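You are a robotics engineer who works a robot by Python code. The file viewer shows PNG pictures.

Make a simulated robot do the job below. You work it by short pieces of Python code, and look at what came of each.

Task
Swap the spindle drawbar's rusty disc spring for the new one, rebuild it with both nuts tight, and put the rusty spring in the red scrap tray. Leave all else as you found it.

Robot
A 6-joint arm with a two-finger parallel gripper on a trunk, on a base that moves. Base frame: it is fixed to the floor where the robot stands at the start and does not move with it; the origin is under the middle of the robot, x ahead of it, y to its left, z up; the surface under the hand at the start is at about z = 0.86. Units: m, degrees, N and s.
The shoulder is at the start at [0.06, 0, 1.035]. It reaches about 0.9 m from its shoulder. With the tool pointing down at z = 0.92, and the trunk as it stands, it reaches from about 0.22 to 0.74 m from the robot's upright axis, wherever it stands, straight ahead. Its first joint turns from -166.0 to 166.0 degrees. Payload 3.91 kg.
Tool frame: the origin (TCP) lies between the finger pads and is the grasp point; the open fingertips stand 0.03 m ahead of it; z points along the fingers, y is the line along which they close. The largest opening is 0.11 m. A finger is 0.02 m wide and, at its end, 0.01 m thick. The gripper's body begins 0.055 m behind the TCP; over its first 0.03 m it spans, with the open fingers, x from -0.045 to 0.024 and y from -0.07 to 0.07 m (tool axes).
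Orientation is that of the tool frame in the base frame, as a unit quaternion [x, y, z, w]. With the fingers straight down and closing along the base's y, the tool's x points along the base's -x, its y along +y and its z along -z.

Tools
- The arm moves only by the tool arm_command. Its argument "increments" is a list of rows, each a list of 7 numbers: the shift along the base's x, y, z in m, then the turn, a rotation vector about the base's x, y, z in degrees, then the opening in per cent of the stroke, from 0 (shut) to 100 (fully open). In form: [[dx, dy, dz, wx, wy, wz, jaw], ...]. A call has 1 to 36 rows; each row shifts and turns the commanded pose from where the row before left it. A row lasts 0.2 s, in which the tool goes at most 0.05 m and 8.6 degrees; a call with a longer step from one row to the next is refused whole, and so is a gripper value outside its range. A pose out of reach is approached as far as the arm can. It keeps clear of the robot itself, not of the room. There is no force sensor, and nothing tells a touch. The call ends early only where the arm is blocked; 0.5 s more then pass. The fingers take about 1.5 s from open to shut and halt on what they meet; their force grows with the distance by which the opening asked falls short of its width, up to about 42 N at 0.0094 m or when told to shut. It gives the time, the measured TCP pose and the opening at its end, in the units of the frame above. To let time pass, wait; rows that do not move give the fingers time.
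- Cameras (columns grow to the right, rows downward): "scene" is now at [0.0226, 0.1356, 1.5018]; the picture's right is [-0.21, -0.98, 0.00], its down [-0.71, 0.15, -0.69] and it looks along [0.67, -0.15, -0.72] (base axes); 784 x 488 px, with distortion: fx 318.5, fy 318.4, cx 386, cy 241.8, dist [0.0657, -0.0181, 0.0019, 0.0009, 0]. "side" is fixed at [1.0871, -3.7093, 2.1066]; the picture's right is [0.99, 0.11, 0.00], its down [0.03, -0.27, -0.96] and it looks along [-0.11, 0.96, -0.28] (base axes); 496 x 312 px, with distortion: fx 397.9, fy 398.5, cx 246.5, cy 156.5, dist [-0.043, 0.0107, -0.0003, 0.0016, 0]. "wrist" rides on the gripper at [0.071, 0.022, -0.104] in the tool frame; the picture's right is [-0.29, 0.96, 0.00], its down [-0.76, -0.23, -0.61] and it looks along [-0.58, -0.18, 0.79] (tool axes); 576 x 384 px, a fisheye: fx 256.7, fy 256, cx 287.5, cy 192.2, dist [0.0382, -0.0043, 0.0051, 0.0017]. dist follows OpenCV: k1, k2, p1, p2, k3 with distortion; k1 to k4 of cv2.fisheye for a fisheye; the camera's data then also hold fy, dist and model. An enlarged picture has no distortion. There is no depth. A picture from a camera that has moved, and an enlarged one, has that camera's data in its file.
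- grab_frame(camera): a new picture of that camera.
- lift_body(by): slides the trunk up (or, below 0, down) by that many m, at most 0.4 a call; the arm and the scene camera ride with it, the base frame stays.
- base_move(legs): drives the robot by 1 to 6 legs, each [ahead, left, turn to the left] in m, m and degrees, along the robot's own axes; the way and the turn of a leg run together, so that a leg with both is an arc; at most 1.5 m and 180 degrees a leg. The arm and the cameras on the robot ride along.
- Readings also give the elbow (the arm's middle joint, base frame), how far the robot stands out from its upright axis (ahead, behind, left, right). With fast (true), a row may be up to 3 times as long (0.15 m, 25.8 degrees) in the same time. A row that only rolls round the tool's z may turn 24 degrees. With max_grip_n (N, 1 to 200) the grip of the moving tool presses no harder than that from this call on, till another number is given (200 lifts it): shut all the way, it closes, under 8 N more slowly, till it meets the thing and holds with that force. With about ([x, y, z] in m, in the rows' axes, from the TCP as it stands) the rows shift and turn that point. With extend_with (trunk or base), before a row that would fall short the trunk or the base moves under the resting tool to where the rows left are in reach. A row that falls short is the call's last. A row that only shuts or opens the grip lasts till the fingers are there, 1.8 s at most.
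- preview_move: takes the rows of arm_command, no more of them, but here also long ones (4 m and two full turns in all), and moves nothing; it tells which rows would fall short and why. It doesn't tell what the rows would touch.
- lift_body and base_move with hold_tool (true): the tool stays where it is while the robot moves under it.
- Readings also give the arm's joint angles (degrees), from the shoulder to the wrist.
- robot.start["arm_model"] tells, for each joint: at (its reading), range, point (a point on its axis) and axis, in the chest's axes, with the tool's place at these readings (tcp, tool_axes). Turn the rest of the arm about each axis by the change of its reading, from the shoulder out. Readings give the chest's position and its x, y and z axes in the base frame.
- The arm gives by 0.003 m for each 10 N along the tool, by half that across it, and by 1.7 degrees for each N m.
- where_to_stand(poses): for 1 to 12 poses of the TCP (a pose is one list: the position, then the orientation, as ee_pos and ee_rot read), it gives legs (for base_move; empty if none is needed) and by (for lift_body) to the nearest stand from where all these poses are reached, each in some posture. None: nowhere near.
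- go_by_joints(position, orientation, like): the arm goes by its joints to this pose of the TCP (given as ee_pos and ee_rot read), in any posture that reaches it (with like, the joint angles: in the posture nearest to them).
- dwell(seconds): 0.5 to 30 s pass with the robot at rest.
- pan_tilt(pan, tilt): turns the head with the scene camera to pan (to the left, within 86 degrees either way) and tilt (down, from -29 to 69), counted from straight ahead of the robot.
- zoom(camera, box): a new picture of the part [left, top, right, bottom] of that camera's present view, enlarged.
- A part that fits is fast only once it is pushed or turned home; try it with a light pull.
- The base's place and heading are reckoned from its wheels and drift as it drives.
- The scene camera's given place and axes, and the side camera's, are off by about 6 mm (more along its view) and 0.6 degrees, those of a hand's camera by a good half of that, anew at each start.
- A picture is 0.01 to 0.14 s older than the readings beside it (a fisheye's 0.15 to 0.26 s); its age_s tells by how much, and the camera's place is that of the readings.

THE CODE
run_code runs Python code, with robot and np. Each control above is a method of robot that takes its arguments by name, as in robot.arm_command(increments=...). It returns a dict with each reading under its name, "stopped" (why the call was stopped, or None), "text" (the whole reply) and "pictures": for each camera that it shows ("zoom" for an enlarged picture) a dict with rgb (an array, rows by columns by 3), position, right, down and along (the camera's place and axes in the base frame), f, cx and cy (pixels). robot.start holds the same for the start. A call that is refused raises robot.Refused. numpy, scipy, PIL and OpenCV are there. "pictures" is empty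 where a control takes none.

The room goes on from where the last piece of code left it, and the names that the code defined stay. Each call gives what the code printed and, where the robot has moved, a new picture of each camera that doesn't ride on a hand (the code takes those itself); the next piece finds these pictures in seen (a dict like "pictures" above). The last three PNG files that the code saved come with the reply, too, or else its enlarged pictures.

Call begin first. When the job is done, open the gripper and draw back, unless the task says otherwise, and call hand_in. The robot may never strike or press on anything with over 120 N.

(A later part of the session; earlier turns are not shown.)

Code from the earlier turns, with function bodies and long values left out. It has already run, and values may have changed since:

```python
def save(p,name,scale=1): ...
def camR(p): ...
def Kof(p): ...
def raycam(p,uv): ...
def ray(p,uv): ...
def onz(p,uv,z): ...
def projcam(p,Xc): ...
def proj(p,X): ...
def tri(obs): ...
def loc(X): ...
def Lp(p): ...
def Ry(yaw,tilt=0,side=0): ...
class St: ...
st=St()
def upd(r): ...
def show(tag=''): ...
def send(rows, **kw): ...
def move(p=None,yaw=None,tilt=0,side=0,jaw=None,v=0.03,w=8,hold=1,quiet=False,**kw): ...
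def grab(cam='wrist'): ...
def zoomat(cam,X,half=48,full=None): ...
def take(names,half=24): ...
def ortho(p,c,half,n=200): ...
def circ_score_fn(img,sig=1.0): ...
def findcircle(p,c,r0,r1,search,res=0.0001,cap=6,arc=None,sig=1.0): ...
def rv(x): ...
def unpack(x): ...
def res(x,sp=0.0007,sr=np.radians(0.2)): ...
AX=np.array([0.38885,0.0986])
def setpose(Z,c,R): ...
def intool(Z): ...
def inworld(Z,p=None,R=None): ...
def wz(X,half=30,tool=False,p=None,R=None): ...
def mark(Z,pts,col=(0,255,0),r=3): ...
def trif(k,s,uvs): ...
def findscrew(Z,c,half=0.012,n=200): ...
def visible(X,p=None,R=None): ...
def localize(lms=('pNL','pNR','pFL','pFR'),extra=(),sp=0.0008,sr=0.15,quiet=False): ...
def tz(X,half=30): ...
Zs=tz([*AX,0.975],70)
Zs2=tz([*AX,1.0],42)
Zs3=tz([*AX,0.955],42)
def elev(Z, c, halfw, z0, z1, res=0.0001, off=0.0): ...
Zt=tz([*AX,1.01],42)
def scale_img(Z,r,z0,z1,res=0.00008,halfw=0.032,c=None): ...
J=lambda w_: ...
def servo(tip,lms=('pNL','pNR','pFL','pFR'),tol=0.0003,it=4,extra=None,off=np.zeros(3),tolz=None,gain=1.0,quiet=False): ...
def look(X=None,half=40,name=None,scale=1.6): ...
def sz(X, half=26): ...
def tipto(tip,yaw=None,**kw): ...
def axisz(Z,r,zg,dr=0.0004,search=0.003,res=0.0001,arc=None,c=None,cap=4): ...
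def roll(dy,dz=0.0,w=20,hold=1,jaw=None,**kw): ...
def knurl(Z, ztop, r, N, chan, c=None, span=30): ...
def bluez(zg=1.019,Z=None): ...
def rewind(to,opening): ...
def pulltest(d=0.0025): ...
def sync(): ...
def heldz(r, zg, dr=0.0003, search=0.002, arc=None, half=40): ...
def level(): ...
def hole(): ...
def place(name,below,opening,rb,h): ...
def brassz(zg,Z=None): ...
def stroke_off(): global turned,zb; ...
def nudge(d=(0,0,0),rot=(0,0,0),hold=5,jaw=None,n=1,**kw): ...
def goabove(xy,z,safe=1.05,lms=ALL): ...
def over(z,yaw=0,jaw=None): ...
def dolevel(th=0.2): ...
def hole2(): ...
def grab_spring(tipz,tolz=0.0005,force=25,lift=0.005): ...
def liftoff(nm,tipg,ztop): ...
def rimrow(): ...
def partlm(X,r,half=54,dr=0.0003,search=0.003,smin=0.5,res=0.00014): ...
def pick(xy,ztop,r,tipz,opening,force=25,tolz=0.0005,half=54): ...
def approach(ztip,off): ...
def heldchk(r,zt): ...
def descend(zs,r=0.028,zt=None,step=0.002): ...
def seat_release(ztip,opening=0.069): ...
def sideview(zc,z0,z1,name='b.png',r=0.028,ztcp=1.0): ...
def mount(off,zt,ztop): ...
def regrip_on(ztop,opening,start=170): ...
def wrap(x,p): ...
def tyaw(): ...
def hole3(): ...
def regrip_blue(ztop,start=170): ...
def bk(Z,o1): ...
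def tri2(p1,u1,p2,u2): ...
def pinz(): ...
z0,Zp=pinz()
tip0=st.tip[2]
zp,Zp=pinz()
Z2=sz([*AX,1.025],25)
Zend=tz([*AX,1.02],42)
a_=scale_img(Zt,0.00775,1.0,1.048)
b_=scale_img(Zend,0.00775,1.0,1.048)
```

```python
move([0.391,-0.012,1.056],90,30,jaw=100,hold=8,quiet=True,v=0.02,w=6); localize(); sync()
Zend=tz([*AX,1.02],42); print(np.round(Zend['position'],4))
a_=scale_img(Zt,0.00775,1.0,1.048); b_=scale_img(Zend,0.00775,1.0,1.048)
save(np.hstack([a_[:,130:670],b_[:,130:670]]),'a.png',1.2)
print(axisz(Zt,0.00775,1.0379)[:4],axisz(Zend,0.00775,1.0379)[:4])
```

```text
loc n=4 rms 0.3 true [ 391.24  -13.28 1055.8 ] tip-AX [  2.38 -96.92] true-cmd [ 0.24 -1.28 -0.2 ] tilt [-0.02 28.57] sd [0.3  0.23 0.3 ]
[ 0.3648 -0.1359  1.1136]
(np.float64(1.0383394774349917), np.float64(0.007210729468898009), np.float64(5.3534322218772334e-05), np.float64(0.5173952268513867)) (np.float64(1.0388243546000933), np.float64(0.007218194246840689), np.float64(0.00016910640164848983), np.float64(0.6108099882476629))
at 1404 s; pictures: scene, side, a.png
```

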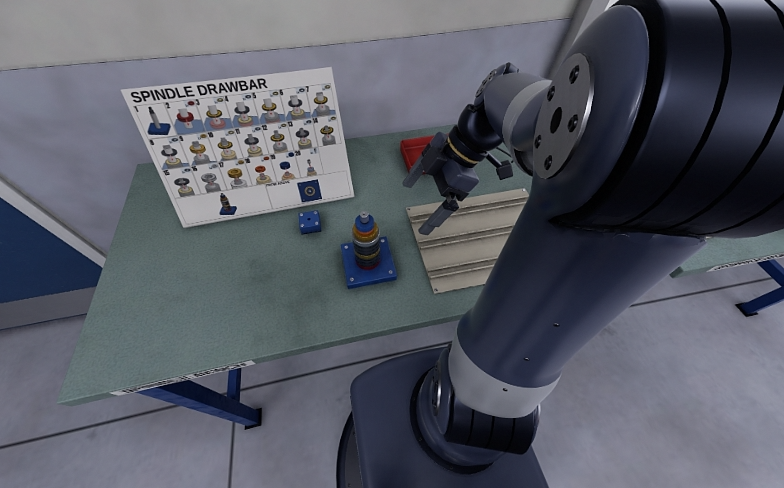

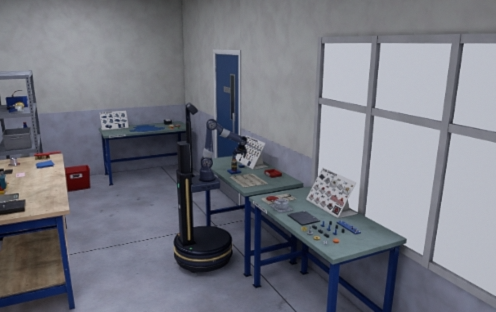

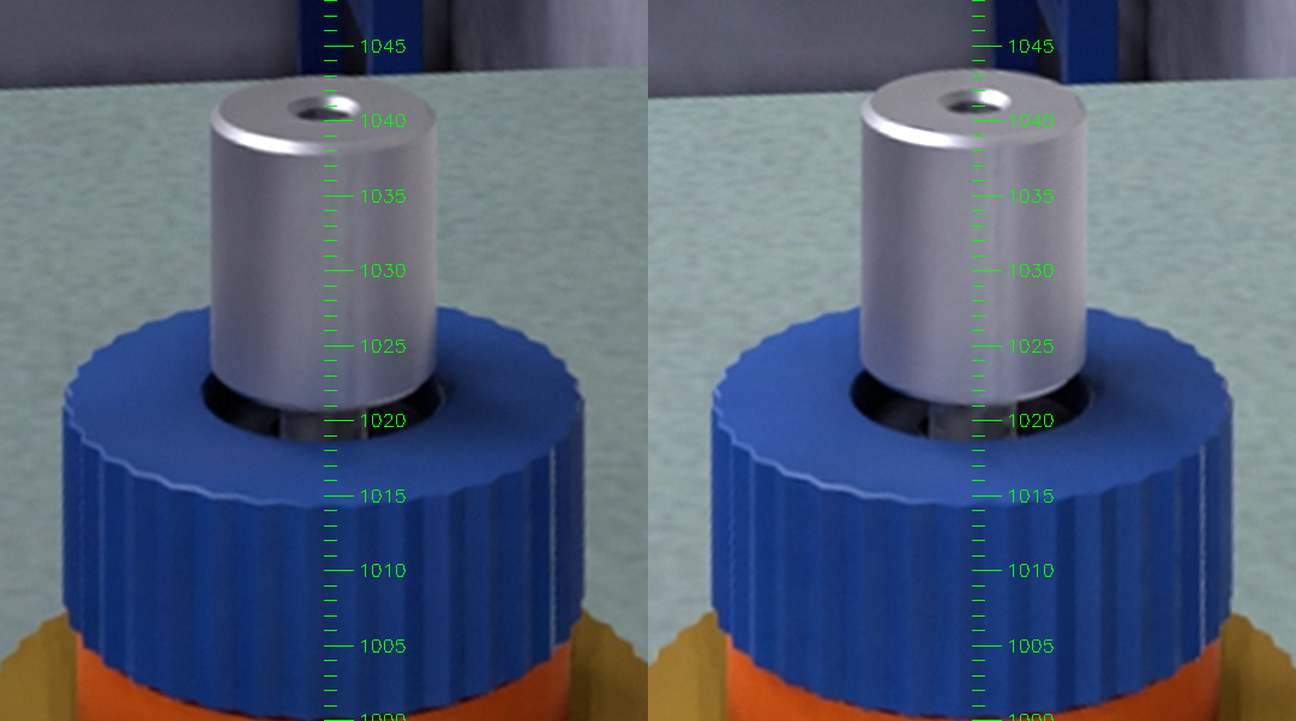

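```python
move([0.389,-0.03,1.105],90,0,jaw=J(0.03),hold=0,quiet=True,v=0.02,w=6); move([0.39,-0.03,1.105],0,0,hold=1,quiet=True)
move([*AX,1.105],0,hold=2,quiet=True,v=0.025)
tipto([*AX,1.05],0,hold=6,v=0.012)
localize(); sync()
servo([*AX,1.0255],tol=0.0004,tolz=0.0007,gain=0.7,it=7,quiet=True); print(np.round(st.tip*1e3,2))
zb4,_=pinz(); print('before',zb4)
nudge(jaw=0,hold=8,max_grip_n=25); localize(); show()
tip0=st.tip[2]; off0=st.tp[2]-st.cp[2]
for k in range(12):
    nudge([0,0,-0.0005],hold=4)
    zp,Zp=pinz(); print(k,'pin %.2f'%(zp*1e3),'tip rise %.2f'%((st.tip[2]-tip0)*1e3),'true-cmd',np.round((st.tp-st.cp)*1e3,2),'w %.1f'%(st.w*1e3))
    if st.tip[2]-tip0<-0.00065: break
nudge([0,0,(st.tp[2]-st.cp[2]-off0)*0.8],n=2,hold=4); zp,Zp=pinz(); print('unloaded: pin %.2f'%(zp*1e3),'tip rise %.2f'%((st.tip[2]-tip0)*1e3))
nudge(jaw=J(0.03),hold=6); zp,Zp=pinz(); print('released: pin %.2f'%(zp*1e3))
save(Zp,'a.png',1.2)
```

```text
t1413.3 p [0.3899 0.0954 1.0787] err mm [ 1.  -3.2 -1.3] yaw -0.1 rerr [ 0.14  0.08 -0.12] w 29.8 j7 16.0 
  loc n=3 rms 0.4 true [ 390.95   95.57 1079.18] tip-AX [ 2.1  -2.94] true-cmd [ 2.1  -3.03 -0.82] tilt [0.   0.17] sd [0.44 0.43 0.26]
[ 389.06   97.97 1025.13]
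before 1.0393067276217027
  loc n=3 rms 0.4 true [ 389.48   98.21 1055.36] tip-AX [ 0.62 -0.33] true-cmd [-0.59  1.49  0.22] tilt [-0.02  0.12] sd [0.39 0.39 0.24]
 t1425.2 p [0.3879 0.0982 1.0558] err mm [-2.2  1.5  0.7] yaw -0.1 rerr [ 0.14  0.08 -0.12] w 14.4 j7 16.5 
0 pin 1039.33 tip rise 0.00 true-cmd [-0.56  1.51  0.73] w 14.4
1 pin 1037.52 tip rise -0.14 true-cmd [-1.12  1.9   1.08] w 14.4
2 pin 1037.54 tip rise -0.14 true-cmd [-1.11  1.89  1.58] w 14.4
3 pin 1037.21 tip rise -0.16 true-cmd [-1.28  1.99  2.06] w 14.4
4 pin 1038.70 tip rise -0.12 true-cmd [-0.87  1.78  2.6 ] w 14.4
5 pin 1038.89 tip rise -0.15 true-cmd [-0.61  2.1   3.08] w 14.4
6 pin 1038.91 tip rise -0.13 true-cmd [-0.6   2.1   3.59] w 14.4
7 pin 1038.18 tip rise -0.50 true-cmd [-1.05  2.34  3.72] w 14.4
8 pin 1038.78 tip rise -0.52 true-cmd [-0.61  2.08  4.2 ] w 14.4
9 pin 1038.69 tip rise -0.75 true-cmd [-0.55  2.05  4.47] w 14.4
unloaded: pin 1039.00 tip rise -0.60
released: pin 1038.00
at 1439 s; pictures: scene, side, a.png
```

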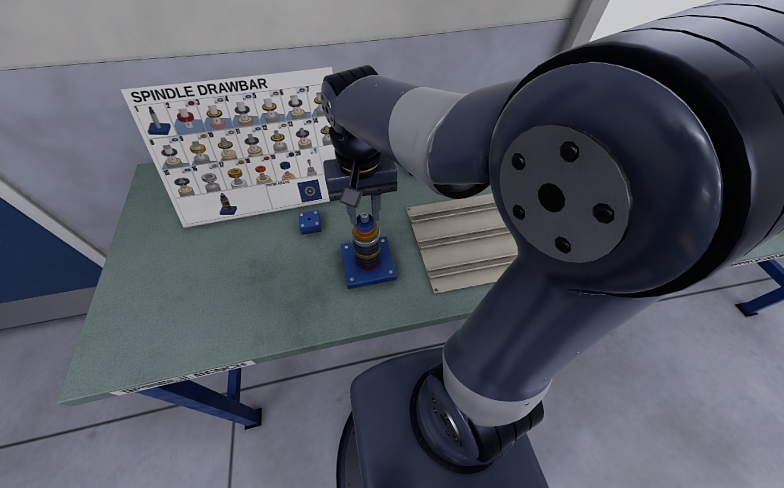

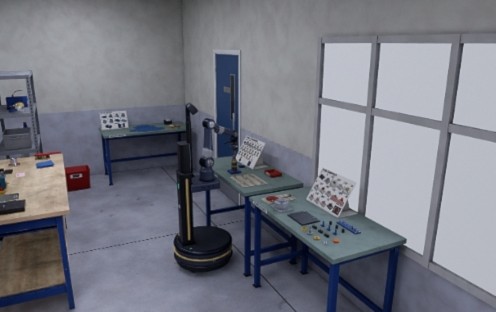

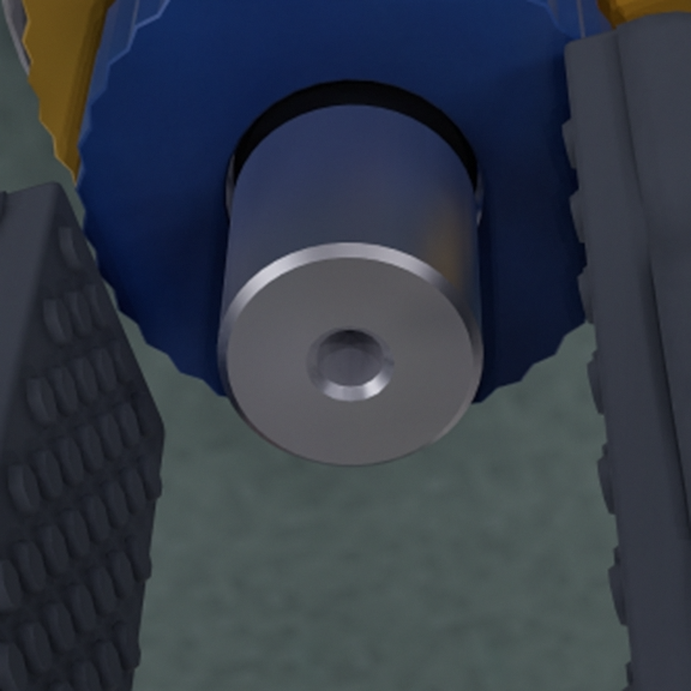

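```python
sync()
tipto([*st.cp[:2],1.075],hold=0,quiet=True,v=0.015)
move([0.389,-0.02,1.105],0,0,hold=0,quiet=True)
move([0.389,-0.02,1.09],90,0,jaw=100,hold=0,quiet=True)
move([0.391,-0.012,1.056],90,30,jaw=100,hold=8,quiet=True,v=0.02,w=6); localize(); sync()
Zend=tz([*AX,1.02],42); print(np.round(Zend['position'],4))
a_=scale_img(Zt,0.00775,1.0,1.048); b_=scale_img(Zend,0.00775,1.0,1.048)
save(np.hstack([a_[:,130:670],b_[:,130:670]]),'a.png',1.2)
print(axisz(Zt,0.00775,1.0379)[:4],axisz(Zend,0.00775,1.0379)[:4])
Zall=tz([*AX,0.955],90); save(np.clip(Zall['rgb'][::-1,::-1]*1.4,0,255).astype(np.uint8),'b.png',1.6)
for nm in ['Zs','Zs2','Zs3']:
    v=globals()[nm]; print(nm,type(v), np.round(v['position'],3) if isinstance(v,dict) and 'position' in v else len(v))
```

```text
loc n=4 rms 0.3 true [ 391.4   -12.38 1055.09] tip-AX [  2.6  -96.02] true-cmd [ 0.4  -0.38 -0.91] tilt [ 0.11 28.57] sd [0.29 0.23 0.29]
[ 0.365  -0.135   1.1127]
(np.float64(1.0383394774349917), np.float64(0.007210729468898009), np.float64(5.3534322218772334e-05), np.float64(0.5173952268513867)) (np.float64(1.0380495936178171), np.float64(0.00717389323777877), np.float64(8.890201852821588e-05), np.float64(0.559605789651398))
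Zs <class 'dict'> [ 0.363 -0.132  1.059]
Zs2 <class 'dict'> [ 0.363 -0.132  1.059]
Zs3 <class 'dict'> [ 0.363 -0.132  1.059]
at 1447 s; pictures: scene, side, a.png, b.png
```

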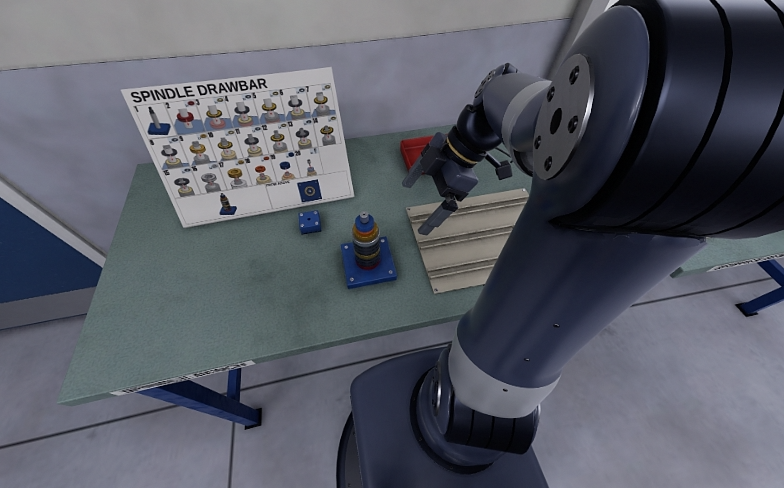

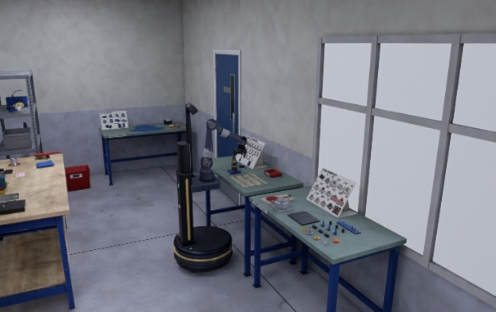

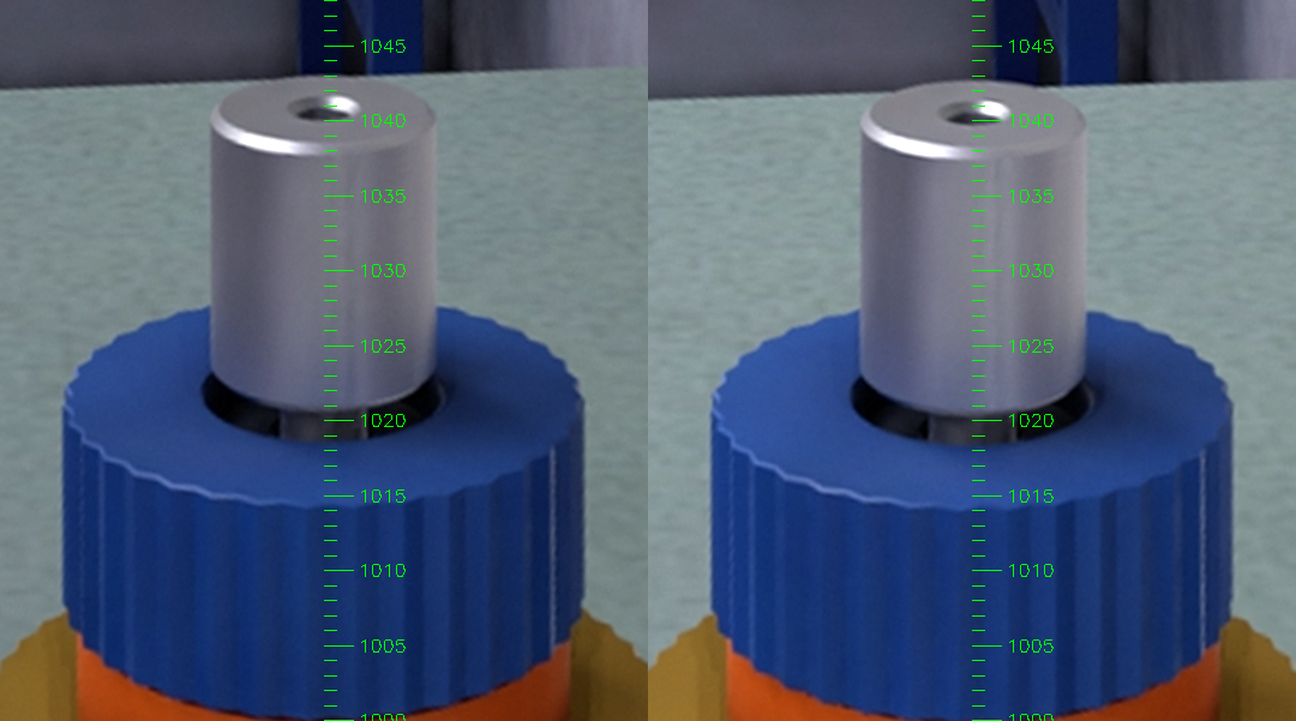

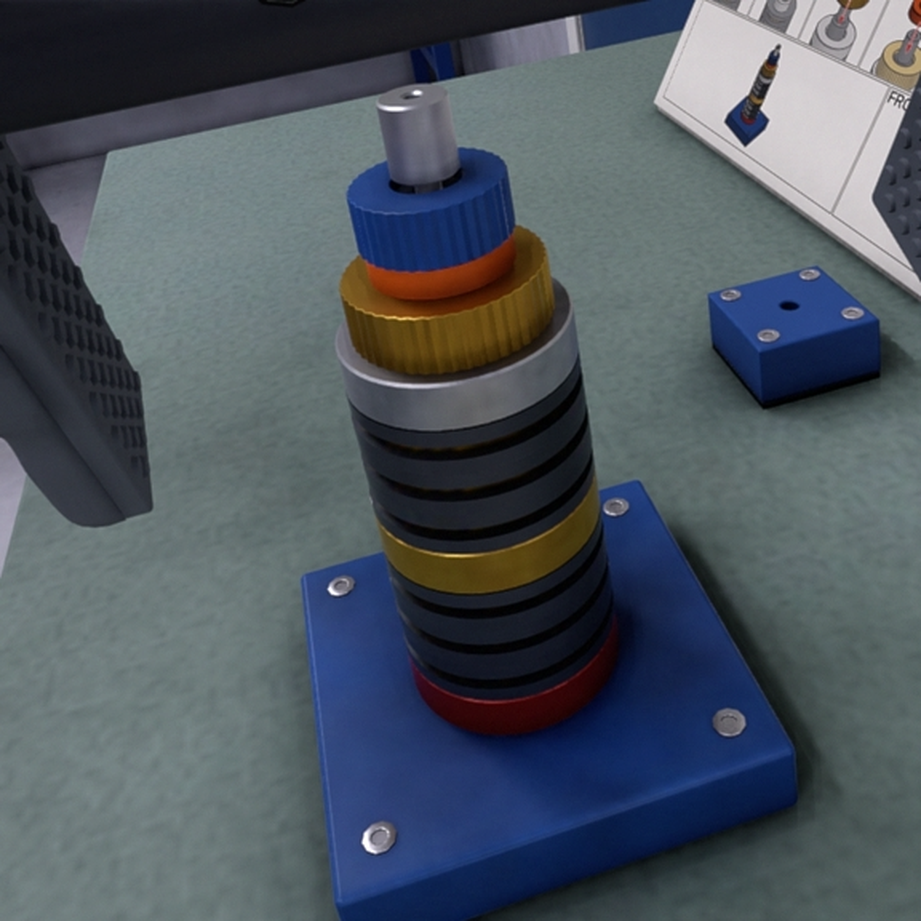

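```python
move([0.389,-0.01,1.0],90,30,jaw=100,hold=6,quiet=True,v=0.02,w=6); localize(); sync()
Zl=tz([*AX,0.955],70)
best=None
ims_=[scale_img(Z_,0.028,0.925,1.0,res=0.0001) for Z_ in (Zs,Zs2,Zs3)]
cov=[(i_.sum(2)>10).mean() for i_ in ims_]; print(cov)
save(np.hstack([ims_[int(np.argmax(cov))],scale_img(Zl,0.028,0.925,1.0,res=0.0001)]),'a.png',1.0)
move([0.389,-0.03,1.10],90,0,hold=0,quiet=True,v=0.02,w=6)
move([0.36,-0.10,1.16],0,0,hold=0,quiet=True)
move([0.32,-0.22,1.18],0,0,hold=4)
Zt2=sz([0.70,-0.146,0.87],50); save(Zt2,'b.png',1.2)
```

```text
loc n=3 rms 0.1 true [389.15  -8.65 998.93] tip-AX [  0.36 -92.32] true-cmd [ 0.15  1.35 -1.07] tilt [ 0.12 28.53] sd [0.26 0.23 0.26]
[np.float64(0.97989375), np.float64(0.4149125), np.float64(0.9645020833333333)]
 t1456.2 p [ 0.3191 -0.2193  1.1813] err mm [-0.9  0.7  1.3] yaw 0.2 rerr [ 0.05 -0.25  0.21] w 109.8 j7 -40.8
at 1456 s; pictures: scene, side, a.png, b.png
```

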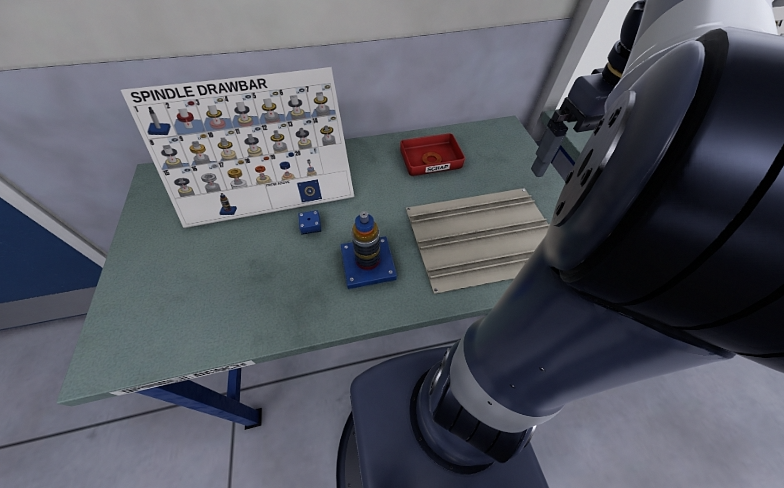

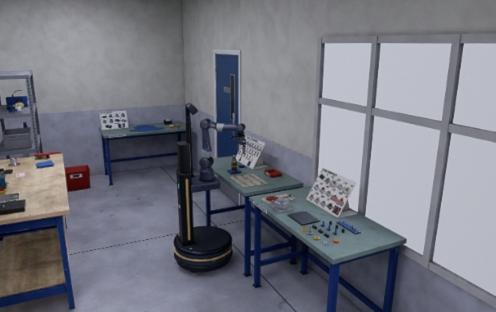

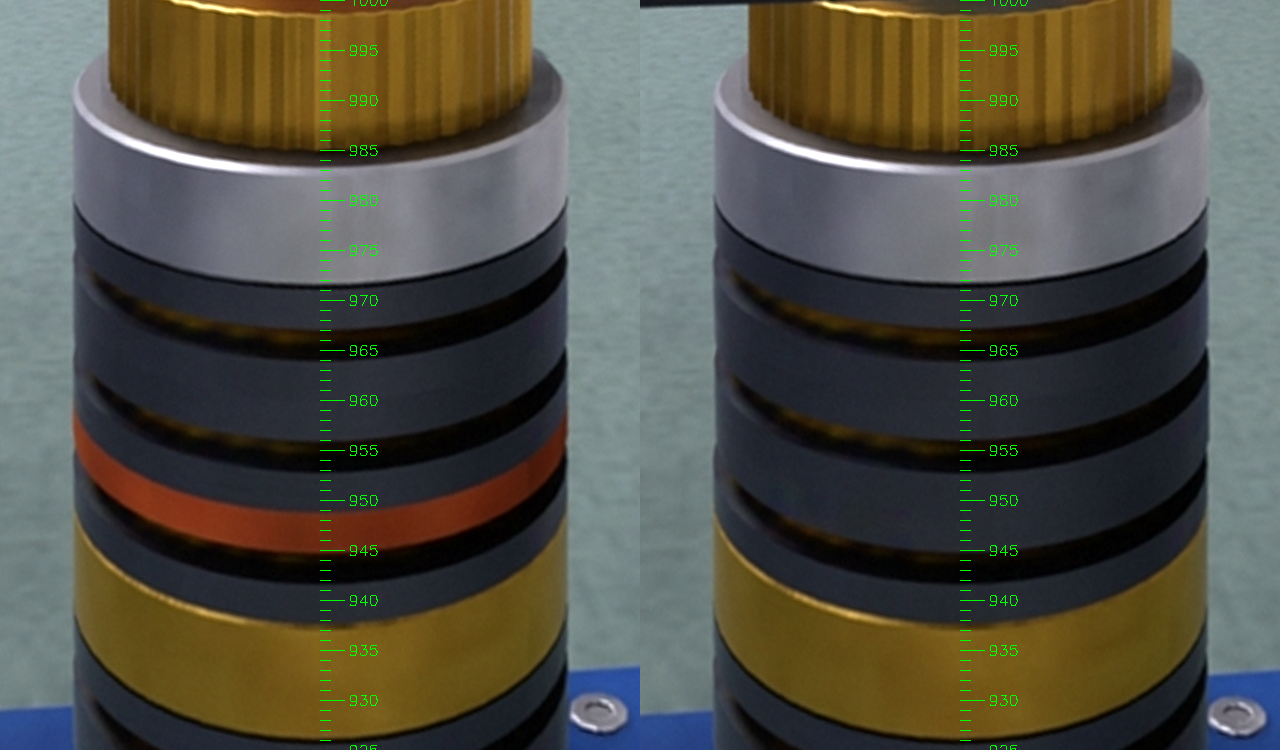

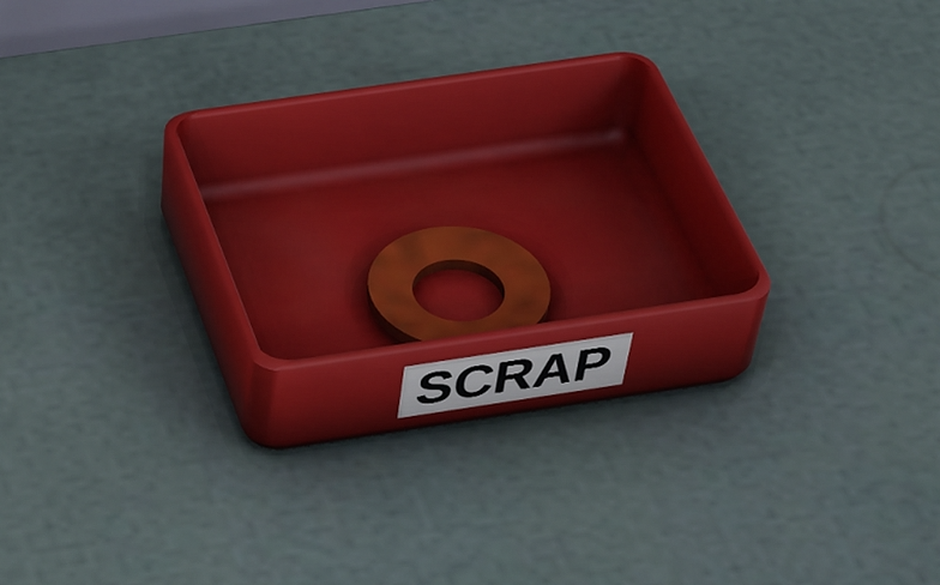

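Request:
hand_in()

```text
Handed in.
```

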